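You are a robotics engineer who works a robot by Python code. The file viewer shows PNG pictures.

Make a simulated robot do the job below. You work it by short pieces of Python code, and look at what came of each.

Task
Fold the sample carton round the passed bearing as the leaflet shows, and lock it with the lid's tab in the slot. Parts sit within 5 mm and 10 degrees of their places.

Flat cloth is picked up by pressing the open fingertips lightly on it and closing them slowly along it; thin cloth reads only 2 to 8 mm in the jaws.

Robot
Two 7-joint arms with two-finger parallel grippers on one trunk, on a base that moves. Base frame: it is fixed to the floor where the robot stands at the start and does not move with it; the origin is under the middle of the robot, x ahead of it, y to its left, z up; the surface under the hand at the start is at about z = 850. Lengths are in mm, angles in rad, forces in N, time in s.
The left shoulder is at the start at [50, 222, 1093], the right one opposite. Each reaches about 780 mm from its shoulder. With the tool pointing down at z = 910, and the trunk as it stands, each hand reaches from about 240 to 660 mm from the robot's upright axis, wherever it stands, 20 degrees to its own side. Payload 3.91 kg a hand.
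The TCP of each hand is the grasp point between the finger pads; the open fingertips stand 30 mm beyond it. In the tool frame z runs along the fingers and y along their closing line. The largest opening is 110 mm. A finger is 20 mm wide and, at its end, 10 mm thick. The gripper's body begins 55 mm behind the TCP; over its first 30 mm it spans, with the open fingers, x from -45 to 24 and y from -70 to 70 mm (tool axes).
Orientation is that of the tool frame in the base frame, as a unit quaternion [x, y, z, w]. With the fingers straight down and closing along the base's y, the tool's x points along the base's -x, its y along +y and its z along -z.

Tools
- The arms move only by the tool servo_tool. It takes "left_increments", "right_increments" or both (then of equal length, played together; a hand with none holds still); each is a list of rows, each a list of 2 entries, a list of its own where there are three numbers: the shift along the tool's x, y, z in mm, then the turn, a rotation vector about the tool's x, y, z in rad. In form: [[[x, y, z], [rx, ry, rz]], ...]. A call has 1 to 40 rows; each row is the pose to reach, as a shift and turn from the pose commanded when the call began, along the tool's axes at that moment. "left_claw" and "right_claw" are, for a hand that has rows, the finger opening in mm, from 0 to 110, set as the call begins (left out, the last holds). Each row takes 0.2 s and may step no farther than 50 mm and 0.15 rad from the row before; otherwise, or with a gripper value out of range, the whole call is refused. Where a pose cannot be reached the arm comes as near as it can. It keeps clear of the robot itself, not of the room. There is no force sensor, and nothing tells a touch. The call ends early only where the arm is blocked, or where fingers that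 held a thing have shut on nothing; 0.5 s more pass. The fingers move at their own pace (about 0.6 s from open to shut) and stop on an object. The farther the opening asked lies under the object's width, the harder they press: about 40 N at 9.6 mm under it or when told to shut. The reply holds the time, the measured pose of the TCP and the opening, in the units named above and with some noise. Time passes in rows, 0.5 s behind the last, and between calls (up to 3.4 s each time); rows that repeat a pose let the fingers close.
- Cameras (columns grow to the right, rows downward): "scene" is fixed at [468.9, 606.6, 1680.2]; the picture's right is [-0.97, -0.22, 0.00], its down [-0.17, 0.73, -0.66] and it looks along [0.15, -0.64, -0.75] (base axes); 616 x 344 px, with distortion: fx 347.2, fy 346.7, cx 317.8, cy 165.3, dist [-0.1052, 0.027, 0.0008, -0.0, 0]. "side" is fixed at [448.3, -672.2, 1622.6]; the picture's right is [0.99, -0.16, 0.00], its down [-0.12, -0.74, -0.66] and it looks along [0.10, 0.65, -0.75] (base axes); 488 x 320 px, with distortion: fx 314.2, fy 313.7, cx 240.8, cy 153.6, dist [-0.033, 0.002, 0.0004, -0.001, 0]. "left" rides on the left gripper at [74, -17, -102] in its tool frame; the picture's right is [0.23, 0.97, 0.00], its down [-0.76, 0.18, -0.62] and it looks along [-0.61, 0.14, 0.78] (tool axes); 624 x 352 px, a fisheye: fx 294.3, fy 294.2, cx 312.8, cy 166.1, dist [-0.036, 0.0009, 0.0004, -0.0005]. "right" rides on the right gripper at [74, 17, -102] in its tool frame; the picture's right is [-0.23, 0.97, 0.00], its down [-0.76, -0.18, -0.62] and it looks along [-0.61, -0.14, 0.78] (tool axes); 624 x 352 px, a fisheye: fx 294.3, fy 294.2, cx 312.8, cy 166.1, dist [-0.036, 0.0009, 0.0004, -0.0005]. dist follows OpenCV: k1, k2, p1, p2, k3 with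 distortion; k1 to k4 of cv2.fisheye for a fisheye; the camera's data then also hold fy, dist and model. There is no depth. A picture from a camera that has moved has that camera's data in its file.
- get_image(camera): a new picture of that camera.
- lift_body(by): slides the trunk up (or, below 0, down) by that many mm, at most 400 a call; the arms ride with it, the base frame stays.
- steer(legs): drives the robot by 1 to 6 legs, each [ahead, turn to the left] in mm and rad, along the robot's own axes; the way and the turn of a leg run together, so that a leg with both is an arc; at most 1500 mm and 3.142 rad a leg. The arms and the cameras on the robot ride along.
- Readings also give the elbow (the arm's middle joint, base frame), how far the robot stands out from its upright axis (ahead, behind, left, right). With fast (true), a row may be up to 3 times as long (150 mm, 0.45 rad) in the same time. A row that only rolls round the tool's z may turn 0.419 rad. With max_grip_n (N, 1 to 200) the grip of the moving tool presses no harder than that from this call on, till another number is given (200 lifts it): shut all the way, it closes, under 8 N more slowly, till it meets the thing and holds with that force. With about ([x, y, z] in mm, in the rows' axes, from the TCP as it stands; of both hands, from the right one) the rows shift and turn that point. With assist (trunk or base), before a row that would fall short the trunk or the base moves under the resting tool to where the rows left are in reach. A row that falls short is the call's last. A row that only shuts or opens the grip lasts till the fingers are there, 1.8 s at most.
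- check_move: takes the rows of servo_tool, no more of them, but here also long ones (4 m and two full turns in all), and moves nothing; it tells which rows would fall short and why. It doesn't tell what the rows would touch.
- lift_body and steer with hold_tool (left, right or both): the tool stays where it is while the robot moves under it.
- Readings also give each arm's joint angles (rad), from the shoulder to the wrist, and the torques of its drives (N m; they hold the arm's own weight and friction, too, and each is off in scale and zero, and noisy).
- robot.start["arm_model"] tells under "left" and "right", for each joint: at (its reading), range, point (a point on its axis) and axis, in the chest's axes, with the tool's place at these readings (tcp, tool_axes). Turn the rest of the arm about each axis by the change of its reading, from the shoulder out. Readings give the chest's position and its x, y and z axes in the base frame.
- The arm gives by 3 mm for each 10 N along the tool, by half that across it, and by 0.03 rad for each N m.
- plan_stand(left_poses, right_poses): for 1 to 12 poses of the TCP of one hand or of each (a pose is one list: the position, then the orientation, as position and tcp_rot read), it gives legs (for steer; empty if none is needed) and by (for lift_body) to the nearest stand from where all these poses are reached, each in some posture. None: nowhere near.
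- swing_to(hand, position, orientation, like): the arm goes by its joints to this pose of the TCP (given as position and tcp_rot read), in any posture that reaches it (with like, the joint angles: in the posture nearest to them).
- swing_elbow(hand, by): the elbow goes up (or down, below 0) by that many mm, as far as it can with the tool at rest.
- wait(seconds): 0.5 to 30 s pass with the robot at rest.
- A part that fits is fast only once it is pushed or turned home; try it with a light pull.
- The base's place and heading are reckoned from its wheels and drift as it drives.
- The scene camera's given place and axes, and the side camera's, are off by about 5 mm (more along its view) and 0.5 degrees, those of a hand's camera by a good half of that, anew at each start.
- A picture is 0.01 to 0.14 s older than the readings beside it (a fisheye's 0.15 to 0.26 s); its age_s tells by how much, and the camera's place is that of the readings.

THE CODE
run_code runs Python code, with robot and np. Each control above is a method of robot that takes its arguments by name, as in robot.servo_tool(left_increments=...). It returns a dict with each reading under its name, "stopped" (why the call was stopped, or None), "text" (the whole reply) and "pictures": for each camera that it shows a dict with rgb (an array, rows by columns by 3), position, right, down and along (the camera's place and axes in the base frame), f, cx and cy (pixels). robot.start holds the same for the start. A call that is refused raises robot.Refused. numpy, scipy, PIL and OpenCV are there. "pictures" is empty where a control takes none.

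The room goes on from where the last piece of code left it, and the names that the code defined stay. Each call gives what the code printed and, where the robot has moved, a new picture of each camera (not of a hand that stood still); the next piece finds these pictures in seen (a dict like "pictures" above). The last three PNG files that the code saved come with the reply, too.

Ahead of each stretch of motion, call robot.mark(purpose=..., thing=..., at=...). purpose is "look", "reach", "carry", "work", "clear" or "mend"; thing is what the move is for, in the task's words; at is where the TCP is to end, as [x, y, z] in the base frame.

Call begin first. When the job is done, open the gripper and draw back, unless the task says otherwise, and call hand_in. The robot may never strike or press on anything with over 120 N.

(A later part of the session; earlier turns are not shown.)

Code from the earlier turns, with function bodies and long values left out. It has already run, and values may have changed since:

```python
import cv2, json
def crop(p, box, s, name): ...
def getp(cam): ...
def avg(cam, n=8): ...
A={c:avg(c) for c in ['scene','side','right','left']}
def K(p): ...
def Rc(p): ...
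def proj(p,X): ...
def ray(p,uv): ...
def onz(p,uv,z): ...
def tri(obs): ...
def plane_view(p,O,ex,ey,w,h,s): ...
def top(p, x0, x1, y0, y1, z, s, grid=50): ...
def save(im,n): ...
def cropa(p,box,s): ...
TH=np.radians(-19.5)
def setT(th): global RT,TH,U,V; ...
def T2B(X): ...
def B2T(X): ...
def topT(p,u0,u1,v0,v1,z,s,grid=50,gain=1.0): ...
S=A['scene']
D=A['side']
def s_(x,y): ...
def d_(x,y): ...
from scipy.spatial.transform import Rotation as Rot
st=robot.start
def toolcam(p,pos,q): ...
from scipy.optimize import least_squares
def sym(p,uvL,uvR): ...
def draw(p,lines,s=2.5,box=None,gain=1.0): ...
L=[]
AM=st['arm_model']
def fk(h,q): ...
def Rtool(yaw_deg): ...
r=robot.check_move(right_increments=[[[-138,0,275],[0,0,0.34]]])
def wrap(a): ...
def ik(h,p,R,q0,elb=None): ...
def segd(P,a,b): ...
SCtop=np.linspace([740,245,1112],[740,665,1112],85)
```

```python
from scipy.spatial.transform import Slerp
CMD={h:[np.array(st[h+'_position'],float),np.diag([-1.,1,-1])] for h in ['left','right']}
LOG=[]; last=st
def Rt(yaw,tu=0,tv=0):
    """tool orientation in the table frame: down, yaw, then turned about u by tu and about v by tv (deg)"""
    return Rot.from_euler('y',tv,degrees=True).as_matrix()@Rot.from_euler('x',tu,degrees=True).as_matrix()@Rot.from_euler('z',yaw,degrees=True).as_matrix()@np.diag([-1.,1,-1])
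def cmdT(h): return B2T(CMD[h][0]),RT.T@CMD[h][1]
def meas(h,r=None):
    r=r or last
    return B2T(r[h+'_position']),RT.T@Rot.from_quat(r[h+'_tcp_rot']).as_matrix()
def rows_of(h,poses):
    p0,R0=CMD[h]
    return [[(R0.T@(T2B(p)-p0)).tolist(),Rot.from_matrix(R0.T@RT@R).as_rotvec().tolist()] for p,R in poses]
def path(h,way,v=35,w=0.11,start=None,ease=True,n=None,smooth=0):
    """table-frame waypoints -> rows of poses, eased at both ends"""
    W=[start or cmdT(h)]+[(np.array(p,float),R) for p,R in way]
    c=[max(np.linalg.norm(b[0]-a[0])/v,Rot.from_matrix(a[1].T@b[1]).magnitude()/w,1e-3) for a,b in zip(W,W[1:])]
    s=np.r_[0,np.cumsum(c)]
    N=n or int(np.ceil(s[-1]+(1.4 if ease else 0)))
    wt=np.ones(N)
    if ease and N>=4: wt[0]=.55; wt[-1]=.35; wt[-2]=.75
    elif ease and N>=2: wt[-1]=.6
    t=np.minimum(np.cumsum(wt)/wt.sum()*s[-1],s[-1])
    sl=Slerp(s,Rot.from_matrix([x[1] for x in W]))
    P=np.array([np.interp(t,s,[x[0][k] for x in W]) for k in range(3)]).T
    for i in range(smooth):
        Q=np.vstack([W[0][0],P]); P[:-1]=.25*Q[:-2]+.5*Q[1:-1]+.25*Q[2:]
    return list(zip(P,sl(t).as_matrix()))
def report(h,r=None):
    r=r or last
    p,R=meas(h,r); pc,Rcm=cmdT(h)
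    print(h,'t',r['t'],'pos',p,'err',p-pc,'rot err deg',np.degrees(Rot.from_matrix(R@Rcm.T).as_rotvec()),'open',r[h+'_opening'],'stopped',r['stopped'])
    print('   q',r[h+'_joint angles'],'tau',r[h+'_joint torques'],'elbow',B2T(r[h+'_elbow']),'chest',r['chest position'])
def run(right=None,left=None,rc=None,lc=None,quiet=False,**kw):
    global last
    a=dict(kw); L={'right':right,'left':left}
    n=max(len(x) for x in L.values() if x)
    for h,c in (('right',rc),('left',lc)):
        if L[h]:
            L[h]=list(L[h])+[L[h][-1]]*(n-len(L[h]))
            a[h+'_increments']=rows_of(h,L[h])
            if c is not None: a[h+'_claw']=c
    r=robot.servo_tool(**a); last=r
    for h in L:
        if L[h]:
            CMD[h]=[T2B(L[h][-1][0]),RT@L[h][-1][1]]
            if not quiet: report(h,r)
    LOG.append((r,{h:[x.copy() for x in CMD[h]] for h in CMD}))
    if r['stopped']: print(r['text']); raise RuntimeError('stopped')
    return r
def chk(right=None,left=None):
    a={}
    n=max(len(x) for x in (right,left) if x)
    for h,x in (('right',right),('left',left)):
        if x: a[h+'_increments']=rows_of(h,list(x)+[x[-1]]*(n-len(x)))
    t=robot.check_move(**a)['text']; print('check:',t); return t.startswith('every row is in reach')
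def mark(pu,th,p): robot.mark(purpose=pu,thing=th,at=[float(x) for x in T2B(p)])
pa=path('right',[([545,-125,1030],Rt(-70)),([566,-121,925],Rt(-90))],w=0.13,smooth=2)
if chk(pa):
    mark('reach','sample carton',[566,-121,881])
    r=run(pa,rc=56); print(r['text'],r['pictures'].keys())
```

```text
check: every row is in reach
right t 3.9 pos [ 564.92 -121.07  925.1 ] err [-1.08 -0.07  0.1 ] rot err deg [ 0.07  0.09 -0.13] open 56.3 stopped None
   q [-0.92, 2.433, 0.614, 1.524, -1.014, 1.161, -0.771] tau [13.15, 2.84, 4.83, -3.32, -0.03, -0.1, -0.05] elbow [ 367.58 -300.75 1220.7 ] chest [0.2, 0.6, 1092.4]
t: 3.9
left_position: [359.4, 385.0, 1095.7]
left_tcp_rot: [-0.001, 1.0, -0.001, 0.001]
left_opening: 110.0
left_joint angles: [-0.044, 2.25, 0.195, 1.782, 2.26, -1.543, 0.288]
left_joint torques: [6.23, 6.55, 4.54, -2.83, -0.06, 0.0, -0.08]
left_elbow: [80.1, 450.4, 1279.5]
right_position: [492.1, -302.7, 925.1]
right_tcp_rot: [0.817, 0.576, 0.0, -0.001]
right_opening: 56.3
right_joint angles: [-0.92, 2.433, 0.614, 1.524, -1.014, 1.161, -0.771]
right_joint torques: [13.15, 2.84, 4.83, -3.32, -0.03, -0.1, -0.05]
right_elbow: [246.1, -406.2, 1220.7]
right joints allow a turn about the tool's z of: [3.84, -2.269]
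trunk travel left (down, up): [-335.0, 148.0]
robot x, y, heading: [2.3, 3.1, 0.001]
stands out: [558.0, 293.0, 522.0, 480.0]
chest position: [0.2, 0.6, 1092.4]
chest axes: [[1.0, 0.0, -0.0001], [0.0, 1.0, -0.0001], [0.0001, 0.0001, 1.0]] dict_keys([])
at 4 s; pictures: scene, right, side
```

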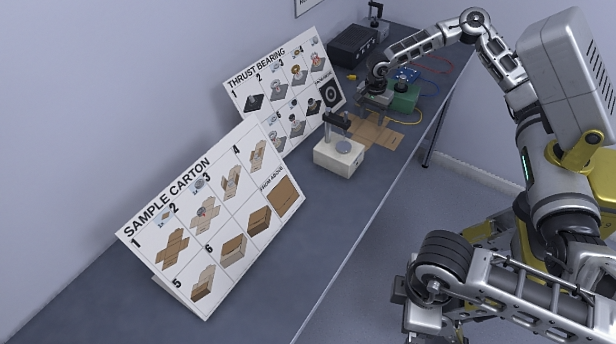

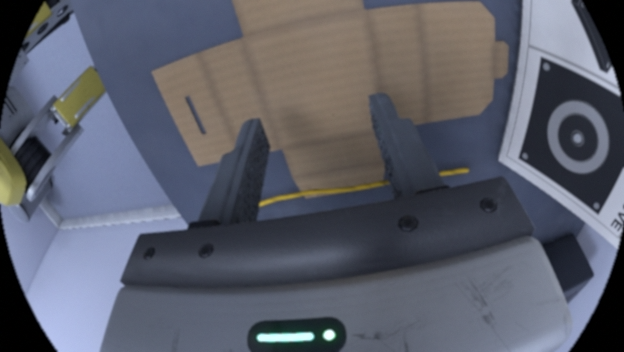

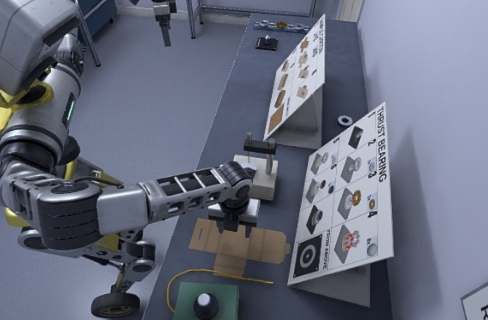

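```python
H1=avg('right',10); r1=last
c=toolcam(H1,last['right_position'],last['right_tcp_rot']); print(c['position'],[np.round(c[k],4).tolist() for k in ('right','down','along')])
print('fk',fk('right',last['right_joint angles'])[0]+last['chest position'])
save(topT(H1,385,730,-240,-10,851,4,20,1.4),'a.png')
crop(H1,(130,0,530,220),3.8,'b.png')
save(np.hstack([np.clip(cropa(H1,(200,110,290,220),8)*2.2,0,255).astype(np.uint8),np.clip(cropa(H1,(355,85,445,195),8)*2.2,0,255).astype(np.uint8)]),'c.png')
```

```text
[  71.8    18.32 -103.55] [[-0.2258, 0.9742, 0.0023], [-0.7616, -0.175, -0.624], [-0.6074, -0.1427, 0.7814]]
fk [ 492.67 -302.1   924.92]
at 4 s; pictures: a.png, b.png, c.png
```

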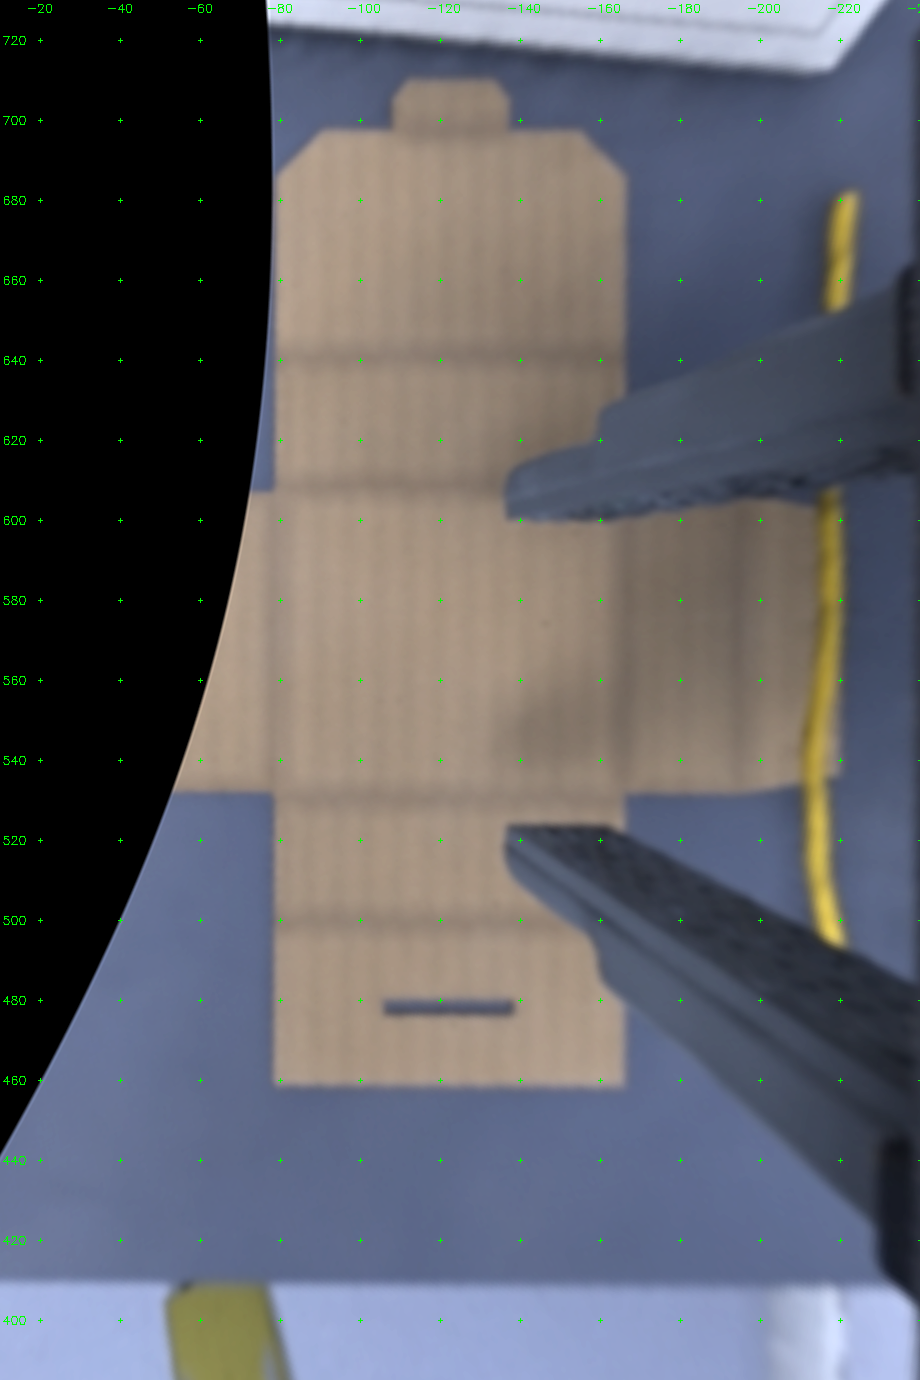

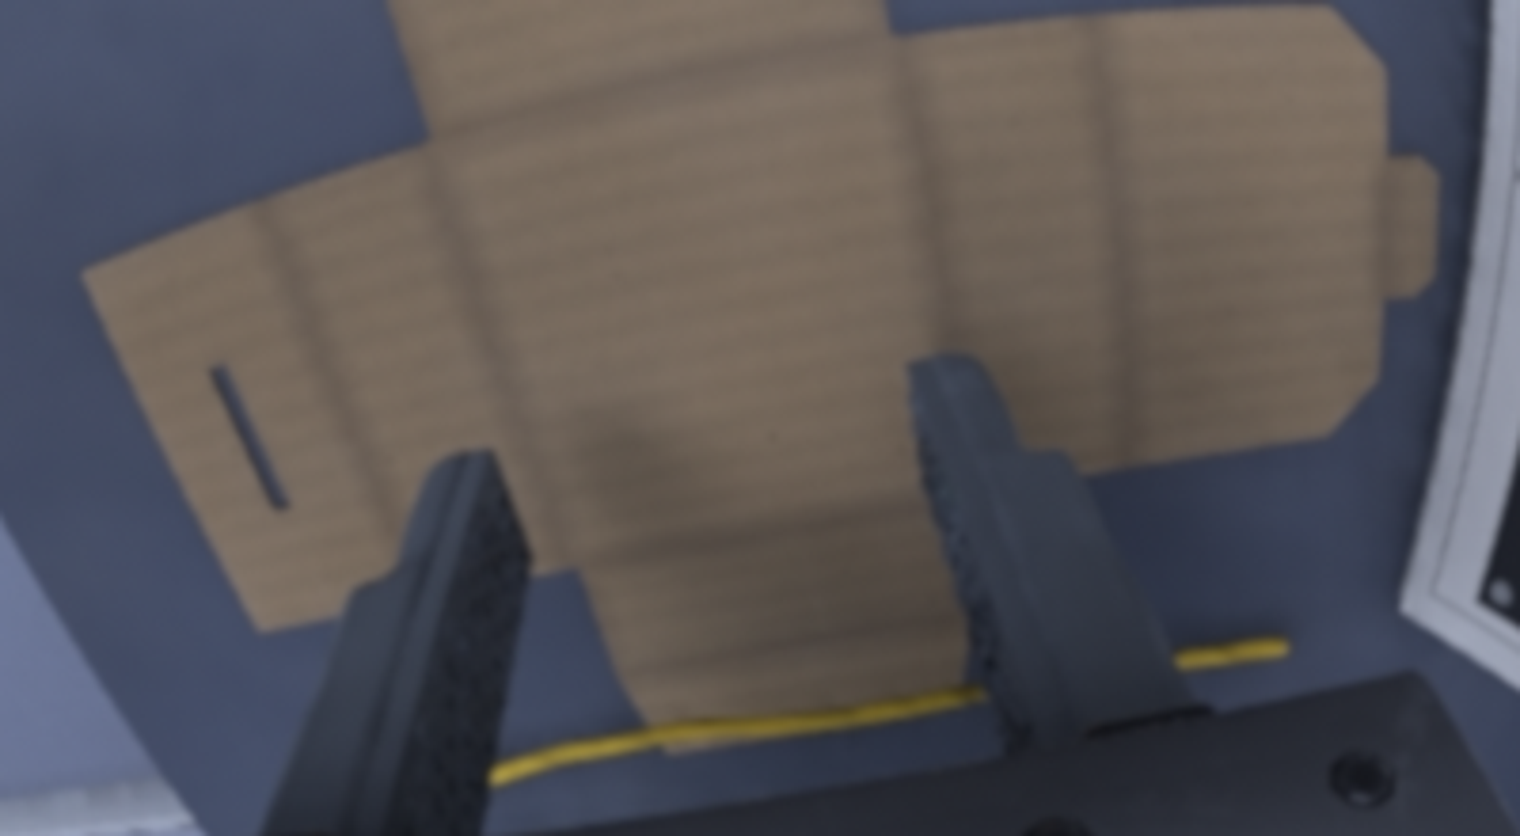

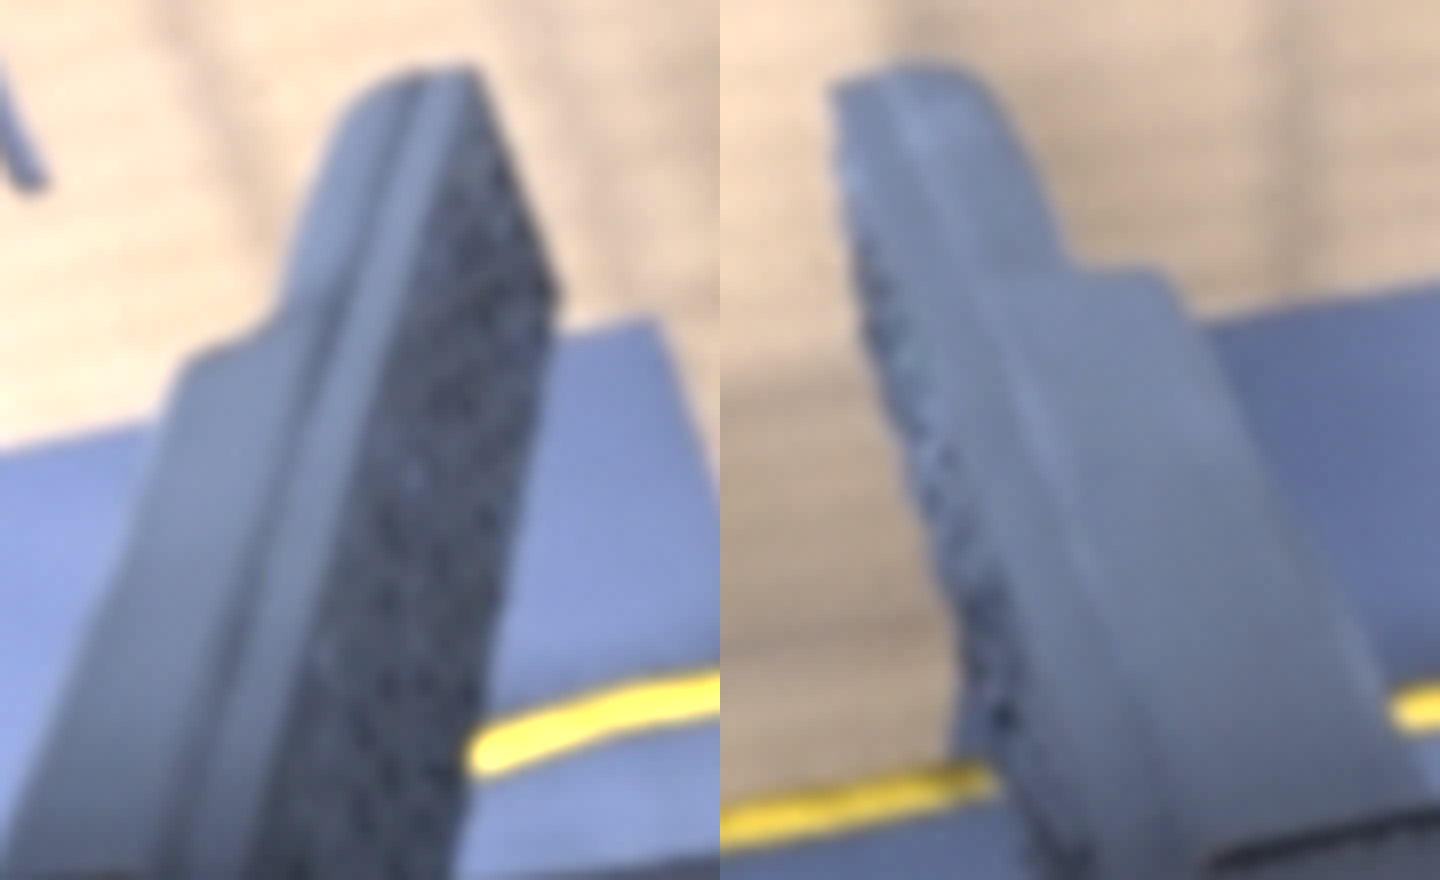

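```python
def px(x,y,box,s): return np.array([box[0]+(x+.5)/s-.5,box[1]+(y+.5)/s-.5])
FT=[([10,-55,30],px(518,72,(150,120),8),1),([-10,-55,30],px(612,280,(150,120),8),.3),([10,55,30],px(110,73,(405,78),8),1),([-10,55,30],px(120,325,(405,78),8),.5),
([10,-28.1,30],px(476,62,(200,110),8),1),([-10,-28.1,30],px(562,297,(200,110),8),1),([10,28.1,30],px(109,85,(355,85),8),1),([-10,28.1,30],px(142,330,(355,85),8),.3)]
# carton corners, read on the rectified views and sent back to pixels
def back(p,x,y,u1,v1,z,s): return proj(p,T2B([u1-y/s,v1-x/s,z]))
c0={'fl':(348,863),'fr':(621,863),'bfl':(348,637),'bfr':(620,637),'bbl':(349,405),'lidR':(621,160),'lidR2':(587,127),'lidL2':(384,127),'slotL':(433,802),'slotR':(535,803),'TB':(768,90)}
c1={'fl':(273,1087),'fr':(626,1087),'bfl':(274,792),'bfr':(626,793),'bbl':(275,491),'lidR':(627,176),'lidR2':(581,130),'lidL2':(321,130),'slotL':(384,1007),'slotR':(515,1008),'TB':(832,72)}
OB=[(st,{k:back(A['right'],*v,740,40,850,3) for k,v in c0.items()}),(r1,{k:back(H1,*v,730,-10,851,4) for k,v in c1.items()})]
c=toolcam(H1,r1['right_position'],r1['right_tcp_rot']); RC0={'right':Rc(c),'left':Rc(toolcam(A['left'],st['left_position'],st['left_tcp_rot']))}
PC0={'right':np.array([74,17,-102.]),'left':np.array([74,-17,-102.])}
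def mkcam(h,x,pos=np.zeros(3),R=np.eye(3),rgb=None):
    M=RC0[h]@Rot.from_rotvec(x[3:6]).as_matrix().T@R.T
    c=dict(A[h]); c['position']=pos+R@(PC0[h]+x[:3]); c['right'],c['down'],c['along']=M
    if rgb is not None: c['rgb']=rgb
    return c
keys=list(c0)
def res(x,wf=1):
    e=[x[:3]/3*.3,x[3:6]/0.005*.3]
    c=mkcam('right',x)
    for X,uv,w in FT: e.append(wf*w*(proj(c,X)-uv))
    for r,o in OB:
        c=mkcam('right',x,np.array(r['right_position']),Rot.from_quat(r['right_tcp_rot']).as_matrix())
        for i,k in enumerate(keys): e.append(proj(c,T2B([x[7+2*i],x[8+2*i],x[6]]))-o[k])
    return np.concatenate(e)
x0=np.r_[np.zeros(6),850,np.concatenate([[740-v[1]/3,40-v[0]/3] for v in c0.values()])]
for wf in (0,1):
    s=least_squares(res,x0,args=(wf,)); print(s.x[:3],np.degrees(s.x[3:6]),'z',s.x[6]); print({k:s.x[7+2*i:9+2*i].round(1).tolist() for i,k in enumerate(keys)}); print(s.fun[6:22],np.abs(s.fun[22:]).max())
CAL={'right':s.x[:6].copy(),'left':np.zeros(6)}
s2=least_squares(lambda x:res(np.r_[x,x0[6:]])[:22],np.zeros(6)); print(s2.x[:3],np.degrees(s2.x[3:]),s2.fun[6:])
```

```text
[-0.21  1.16 -0.  ] [ 0.26  0.31 -0.03] z 843.225317815764
{'fl': [452.6, -76.4], 'fr': [453.0, -167.8], 'bfl': [529.1, -76.5], 'bfr': [529.1, -167.4], 'bbl': [607.0, -76.7], 'lidR': [688.2, -167.3], 'lidR2': [700.0, -155.5], 'lidL2': [700.0, -88.4], 'slotL': [473.5, -105.1], 'slotR': [473.3, -139.0], 'TB': [714.1, -218.7]}
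[-0. -0. -0.  0. -0.  0. -0.  0. -0.  0. -0.  0. -0.  0. -0.  0.] 0.8044033007888629
[ 0.03 -1.93 -0.62] [-0.19  0.31 -0.15] z 844.5161285762379
{'fl': [452.2, -76.2], 'fr': [452.6, -167.0], 'bfl': [527.9, -76.2], 'bfr': [528.1, -166.7], 'bbl': [605.4, -76.3], 'lidR': [686.9, -166.8], 'lidR2': [698.7, -155.0], 'lidL2': [698.6, -88.0], 'slotL': [472.9, -104.6], 'slotR': [472.7, -138.3], 'TB': [712.8, -218.2]}
[-0.57 -0.71  0.32  0.59  0.04 -0.01  0.17  0.97  0.12 -0.59  0.79  0.85 -0.88 -0.38 -0.06  0.75] 1.103923696815059
[ 1.62 -1.75  0.26] [-0.16 -0.39 -0.04] [-0.51 -0.5   0.38  0.57  0.11 -0.12  0.17  0.82  0.15 -0.44  0.95  0.73 -0.85 -0.4  -0.05  0.68]
at 4 s; pictures: none, as the robot has not moved
```

```python
def hcam(h,n=6,r=None):
    r=r or last
    p=avg(h,n)
    c=mkcam(h,CAL[h],np.array(r[h+'_position']),Rot.from_quat(r[h+'_tcp_rot']).as_matrix(),p['rgb']); c['raw']=p; c['r']=r; c['cmd']=cmdT(h)
    return c
def jac(h,r):
    t,Q,pts,ax=fk(h,r[h+'_joint angles']); Rch=np.array(r['chest axes']).T
    return np.array([RT.T@Rch@np.cross(a,t-p) for p,a in zip(pts,ax)])/1000
def force(h,r0,r=None):
    r=r or last
    d=np.array(r[h+'_joint torques'])-r0[h+'_joint torques']; w=np.array([1,1,1.5,1.5,5,5,5])
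    return -np.linalg.lstsq(jac(h,r)*w[:,None],d*w,rcond=None)[0]
r=run(path('right',[([567,-121,878.5],Rt(-90))],v=15))
print('F',force('right',r1))
H2=hcam('right'); r2=last
print(toolcam(H2['raw'],last['right_position'],last['right_tcp_rot'])['position'],'fk',B2T(fk('right',last['right_joint angles'])[0]+last['chest position']))
save(topT(H2,385,730,-240,-10,845,4,20,1.4),'a.png')
crop(H2,(100,0,560,220),3.3,'b.png')
```

```text
right t 5.2 pos [ 566.11 -120.54  883.1 ] err [-0.89  0.46  4.6 ] rot err deg [0.16 0.03 0.12] open 56.0 stopped None
   q [-1.011, 2.447, 0.592, 1.518, -1.045, 1.056, -0.761] tau [11.63, 3.34, 4.13, -3.02, 0.09, -0.07, 0.0] elbow [ 378.37 -296.19 1205.3 ] chest [-0.3, 0.7, 1092.5]
F [ 0.41 -0.34  3.  ]
[  72.86   18.84 -102.21] fk [ 566.84 -120.08  880.9 ]
at 5 s; pictures: scene, right, side, a.png, b.png
```

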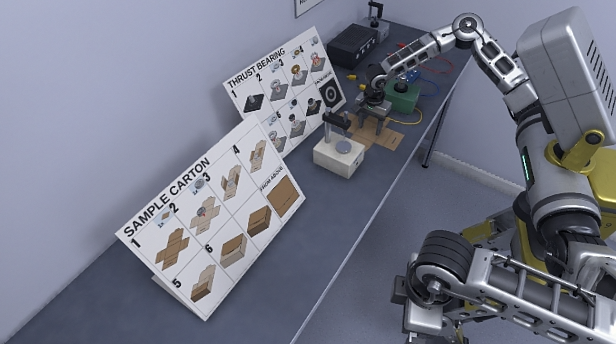

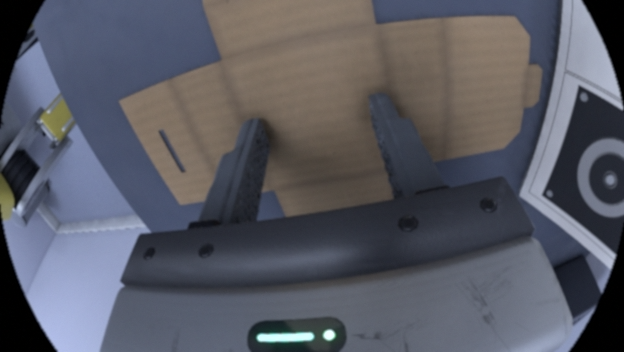

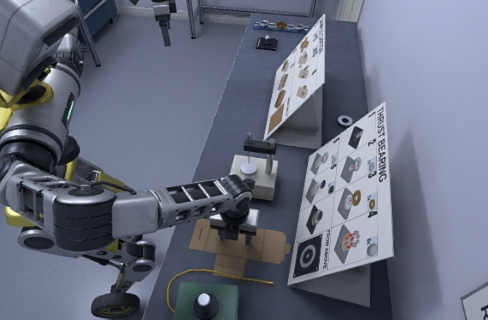

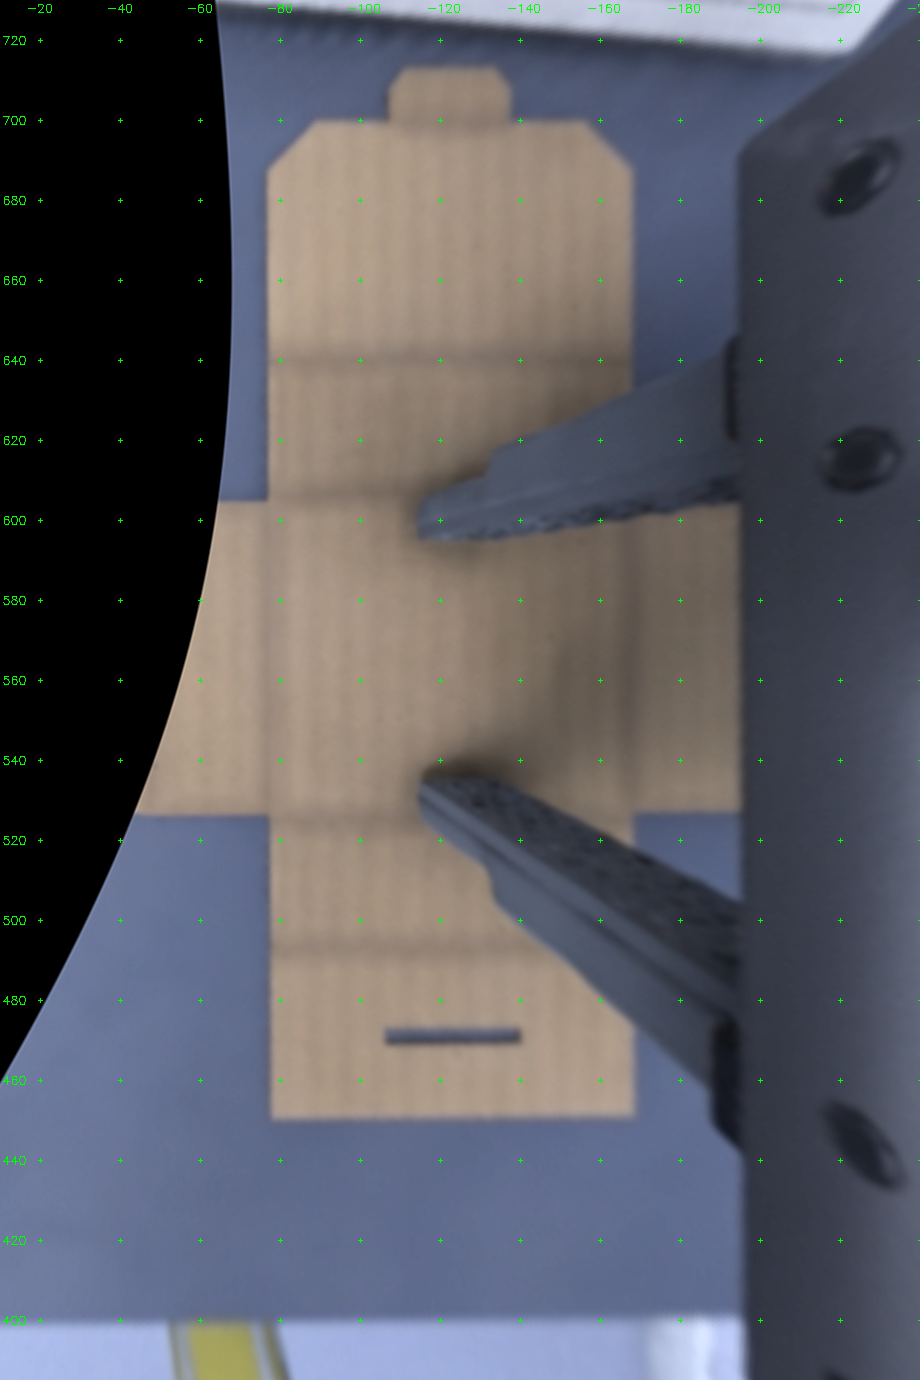

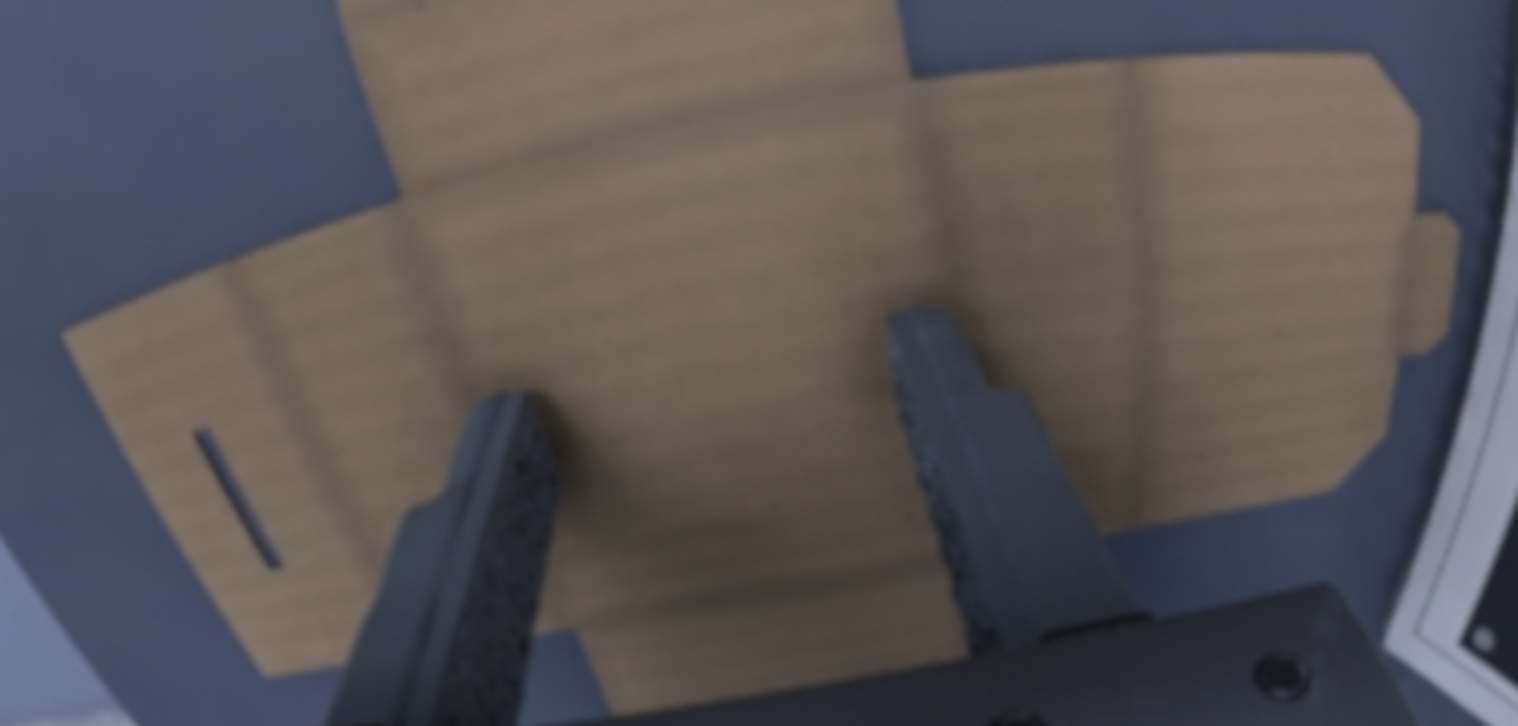

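```python
S2=avg('scene',12); D2=avg('side',12)
def finger_lines(h,r=None):
    r=r or last
    p=np.array(r[h+'_position']); R=Rot.from_quat(r[h+'_tcp_rot']).as_matrix(); o=r[h+'_opening']/2
    return [(p+np.array([[-10,s*o,-25],[-10,s*o,30],[10,s*o,30],[10,s*o,-25]])@R.T,(255,0,0)) for s in (-1,1)]
base=[(T2B([[526,-76,850],[606,-76,850],[606,-166,850],[526,-166,850],[526,-76,850]]),(0,255,0))]
save(np.hstack([draw(S2,finger_lines('right')+base,12,(345,90,405,150),1.6),draw(D2,finger_lines('right')+base,12,(205,205,265,265),1.6)]),'a.png')
save(np.hstack([draw(S2,[],12,(345,90,405,150),1.6),draw(D2,[],12,(205,205,265,265),1.6)]),'b.png')
```

```text
at 5 s; pictures: a.png, b.png
```

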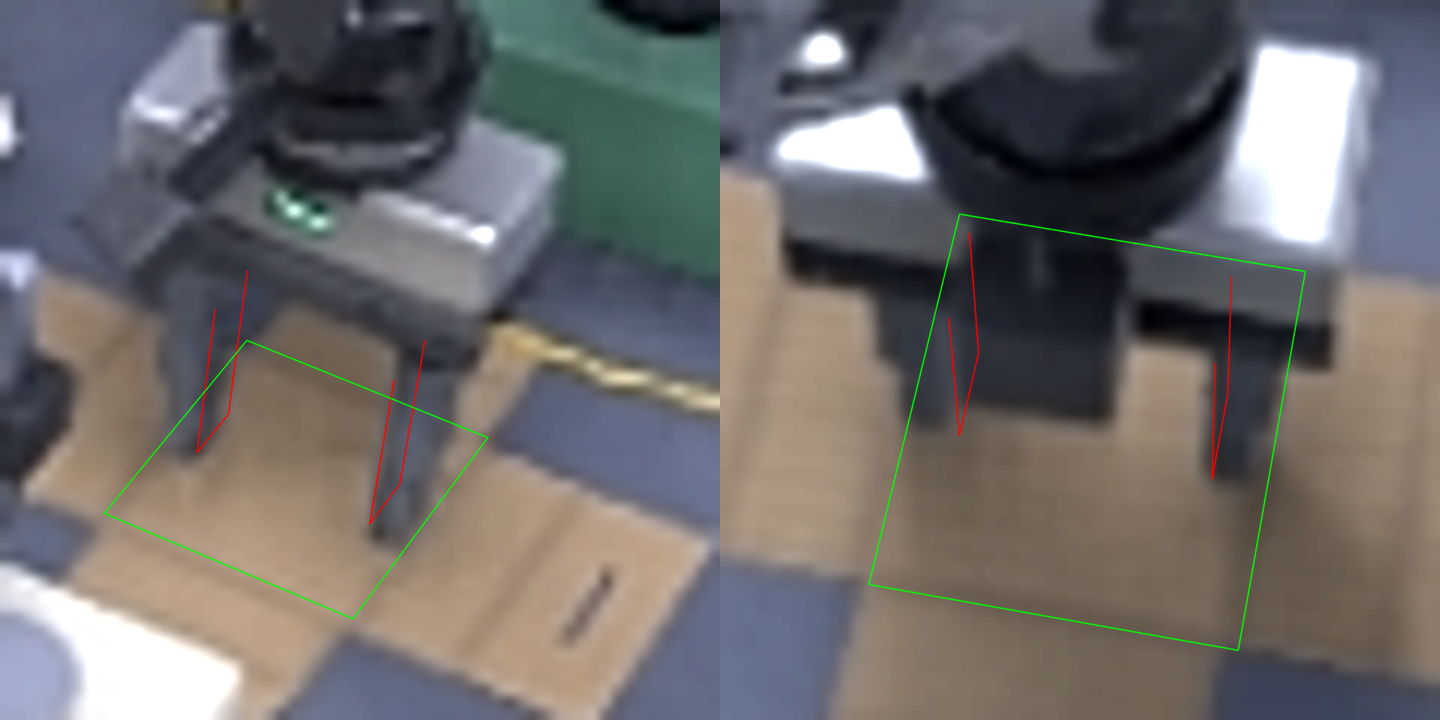

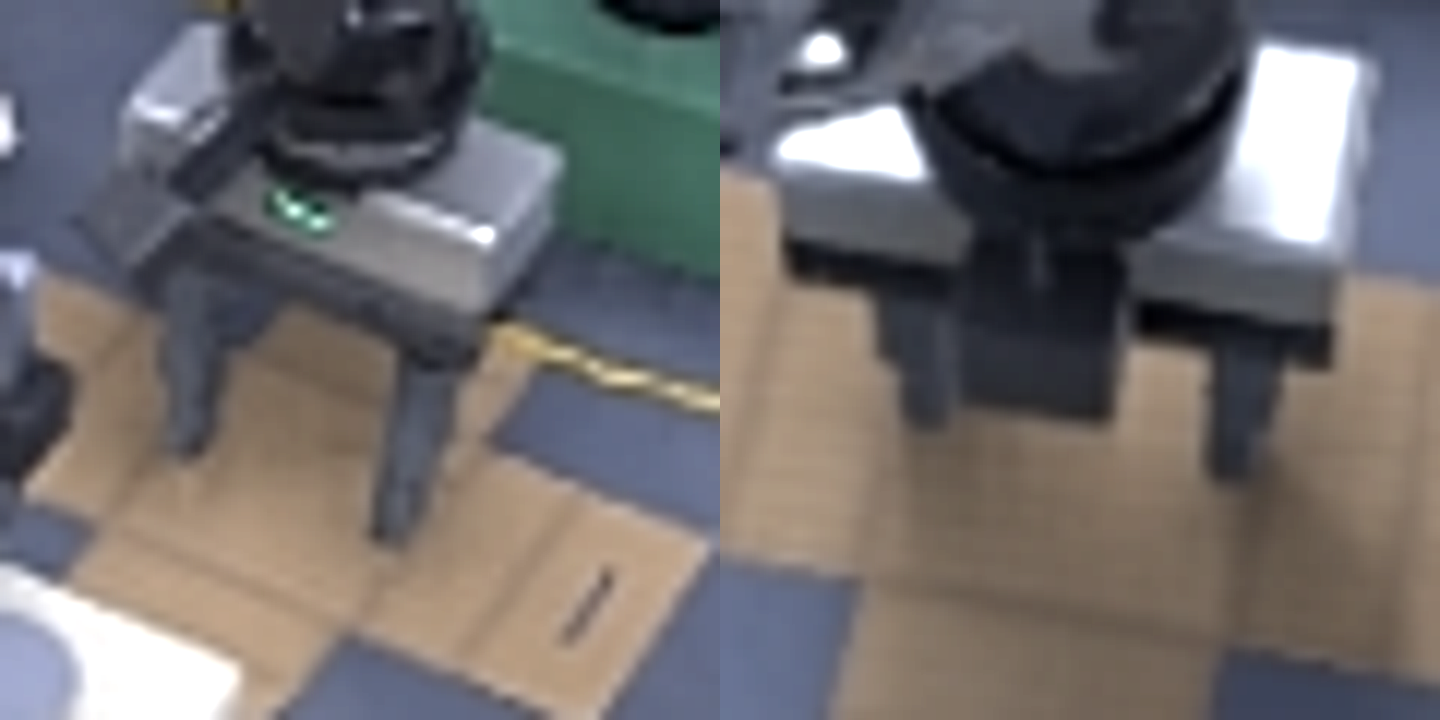

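```python
last=robot.wait(seconds=0.5); report('right'); print(force('right',r1))
H2b=hcam('right')
print(H2['raw']['position'],H2b['raw']['position'],'fk',B2T(fk('right',last['right_joint angles'])[0]+last['chest position']))
g=lambda p: cv2.cvtColor(p['rgb'],cv2.COLOR_RGB2GRAY)
pts0=np.float32([[119,101],[181,204],[221,61],[376,24],[515,16],[505,148],[258,118],[369,95]])
p1,_,_=cv2.calcOpticalFlowPyrLK(g(H2),g(H2b),pts0,None); print((p1-pts0).T)
```

```text
right t 5.7 pos [ 566.08 -120.45  883.  ] err [-0.92  0.55  4.5 ] rot err deg [0.16 0.03 0.12] open 55.9 stopped None
   q [-1.011, 2.447, 0.592, 1.52, -1.045, 1.056, -0.761] tau [11.97, 2.97, 4.07, -2.83, 0.04, -0.13, 0.0] elbow [ 378.37 -296.19 1205.3 ] chest [-0.2, 0.6, 1092.4]
[ 0.17 -0.31  3.01]
[ 535.3 -240.4  985.5] [ 535.3 -240.4  985.5] fk [ 566.28 -119.9   880.53]
[[-3.18 -1.78 -2.83  0.28  1.99  0.97 -1.53  0.52]
 [ 3.2   3.71  2.66  1.73  1.23  2.96  1.85  0.84]]
at 6 s; pictures: scene, side
```

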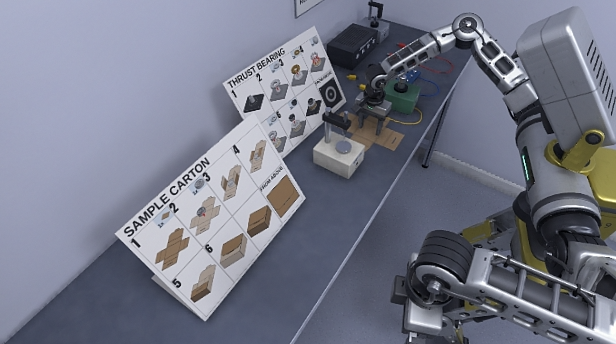

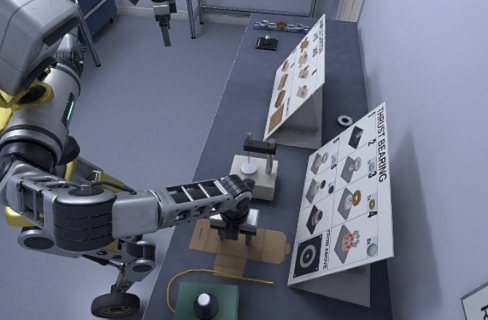

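```python
r2=last
save(topT(H2b,385,730,-240,-10,852.5,4,20,1.4),'a.png')
crop(H2b,(100,0,560,220),3.3,'b.png')
```

```text
at 6 s; pictures: a.png, b.png
```

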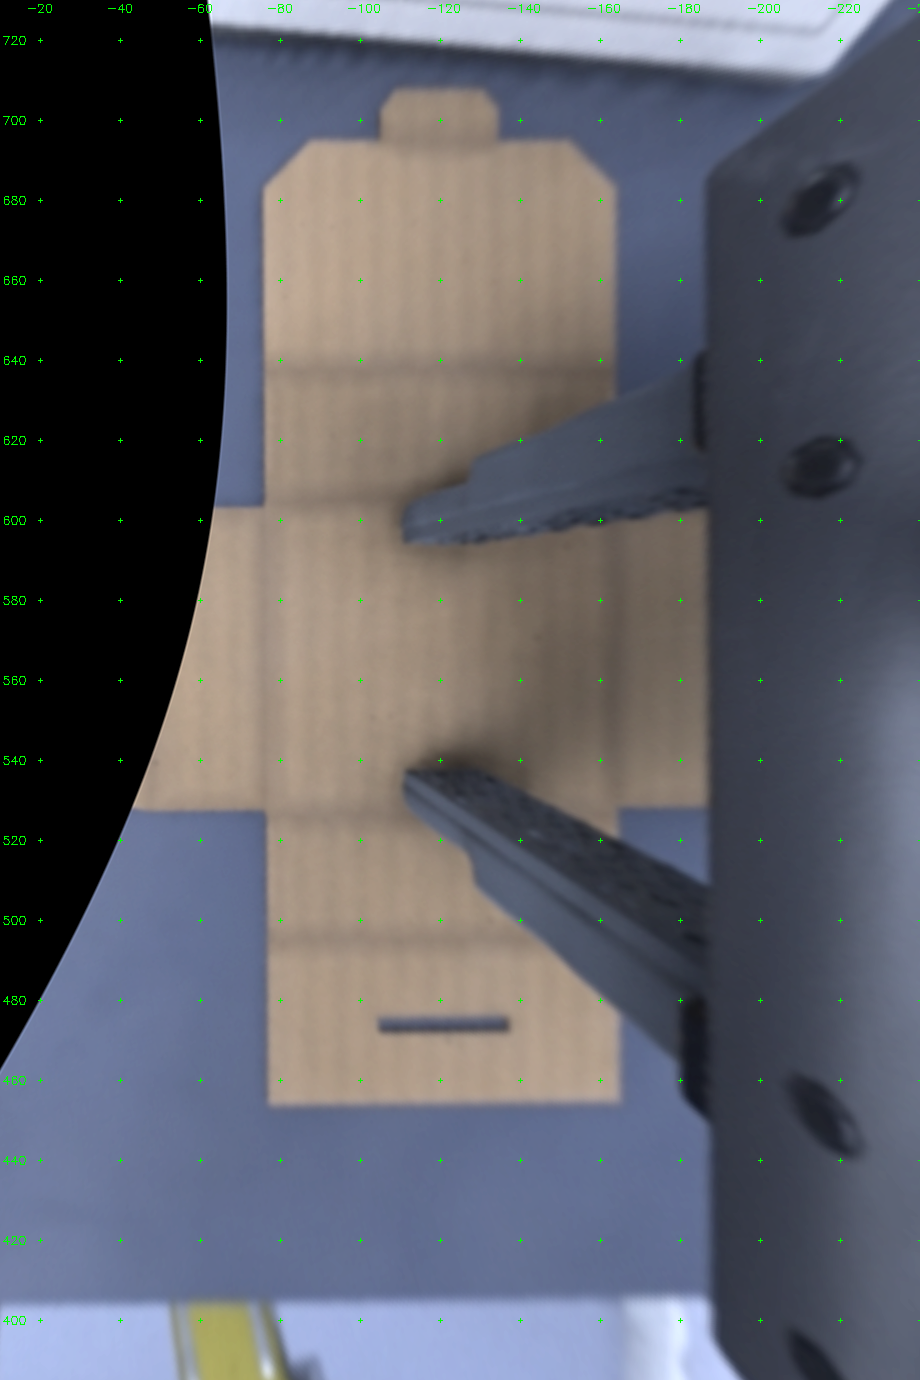

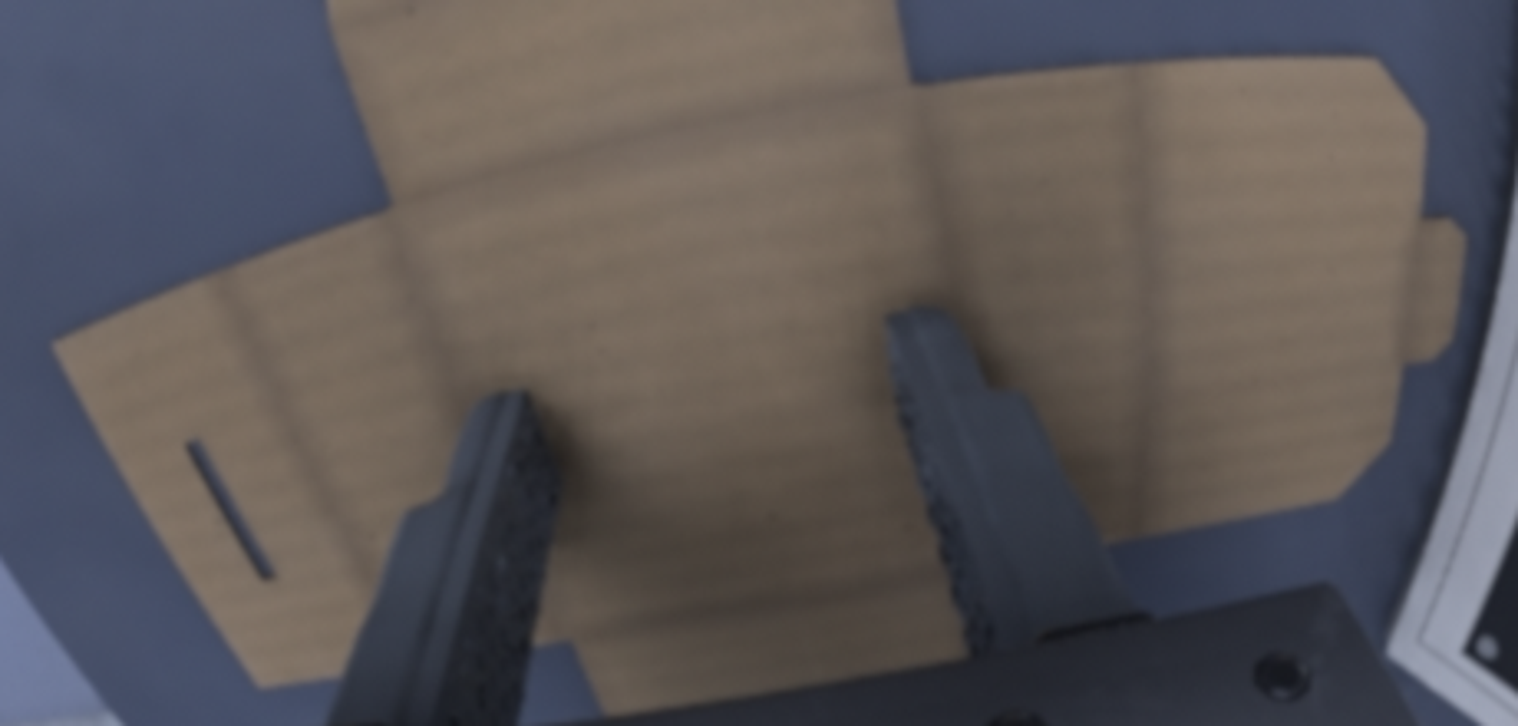

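```python
print(LOG[-1][0]['text']); print(last['text']); print(H2['raw']['age_s'],H2b['raw']['age_s'],len(pa))
```

```text
t: 5.2
left_position: [359.0, 385.1, 1095.9]
left_tcp_rot: [-0.001, 1.0, -0.001, 0.001]
left_opening: 110.0
left_joint angles: [-0.044, 2.25, 0.195, 1.782, 2.26, -1.543, 0.288]
left_joint torques: [6.39, 6.68, 4.51, -2.69, -0.09, 0.06, -0.08]
left_elbow: [80.1, 450.4, 1279.5]
right_position: [493.4, -302.6, 883.1]
right_tcp_rot: [0.816, 0.578, 0.001, -0.001]
right_opening: 56.0
right_joint angles: [-1.011, 2.447, 0.592, 1.518, -1.045, 1.056, -0.761]
right_joint torques: [11.63, 3.34, 4.13, -3.02, 0.09, -0.07, 0.0]
right_elbow: [257.8, -405.5, 1205.3]
right joints allow a turn about the tool's z of: [3.84, -2.269]
trunk travel left (down, up): [-335.0, 148.0]
robot x, y, heading: [2.3, 3.1, 0.001]
stands out: [558.0, 293.0, 522.0, 477.0]
chest position: [-0.3, 0.7, 1092.5]
chest axes: [[1.0, 0.0, 0.0005], [0.0, 1.0, -0.0002], [-0.0005, 0.0002, 1.0]]
t: 5.7
left_position: [359.0, 385.0, 1095.7]
left_tcp_rot: [-0.001, 1.0, -0.001, 0.001]
left_opening: 110.0
left_joint angles: [-0.044, 2.25, 0.195, 1.782, 2.26, -1.543, 0.288]
left_joint torques: [6.47, 6.81, 4.5, -2.83, -0.07, 0.01, -0.08]
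left_elbow: [80.1, 450.4, 1279.5]
right_position: [493.4, -302.5, 883.0]
right_tcp_rot: [0.816, 0.578, 0.001, -0.001]
right_opening: 55.9
right_joint angles: [-1.011, 2.447, 0.592, 1.52, -1.045, 1.056, -0.761]
right_joint torques: [11.97, 2.97, 4.07, -2.83, 0.04, -0.13, 0.0]
right_elbow: [257.8, -405.5, 1205.3]
trunk travel left (down, up): [-335.0, 148.0]
robot x, y, heading: [2.3, 3.1, 0.001]
stands out: [558.0, 293.0, 522.0, 477.0]
chest position: [-0.2, 0.6, 1092.4]
chest axes: [[1.0, 0.0, 0.0004], [0.0, 1.0, -0.0002], [-0.0004, 0.0002, 1.0]]
0.241 0.215 17
at 6 s; pictures: none, as the robot has not moved
```

```python
def settle(h='right',n=6):
    global last
    last=robot.wait(seconds=0.5)
    return hcam(h,n)
pa=path('right',[([557,-119.5,880.3],Rt(-90)),([455,-105,880.3],Rt(-90))],v=14)
if chk(pa):
    mark('carry','sample carton',[455,-105,883])
    run(pa); H3=settle(); r3=last; report('right')
    save(topT(H3,300,645,-240,-10,852.5,4,20,1.4),'a.png')
```

```text
check: every row is in reach
right t 8.2 pos [ 455.09 -104.8   881.7 ] err [0.09 0.2  1.4 ] rot err deg [0.16 0.03 0.12] open 56.2 stopped None
   q [-0.798, 2.4, 0.489, 2.019, -1.206, 0.935, -0.38] tau [10.53, 3.17, 4.62, -2.76, 0.13, 0.03, -0.04] elbow [ 349.92 -317.08 1233.2 ] chest [0.5, 0.2, 1091.1]
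right t 8.7 pos [ 454.83 -104.68  881.7 ] err [-0.17  0.32  1.4 ] rot err deg [0.07 0.09 0.12] open 56.2 stopped None
   q [-0.798, 2.4, 0.489, 2.019, -1.206, 0.935, -0.38] tau [10.46, 3.17, 4.56, -2.81, 0.04, -0.01, -0.03] elbow [ 349.92 -317.08 1233.2 ] chest [0.5, 0.2, 1091.1]
at 9 s; pictures: scene, right, side, a.png
```

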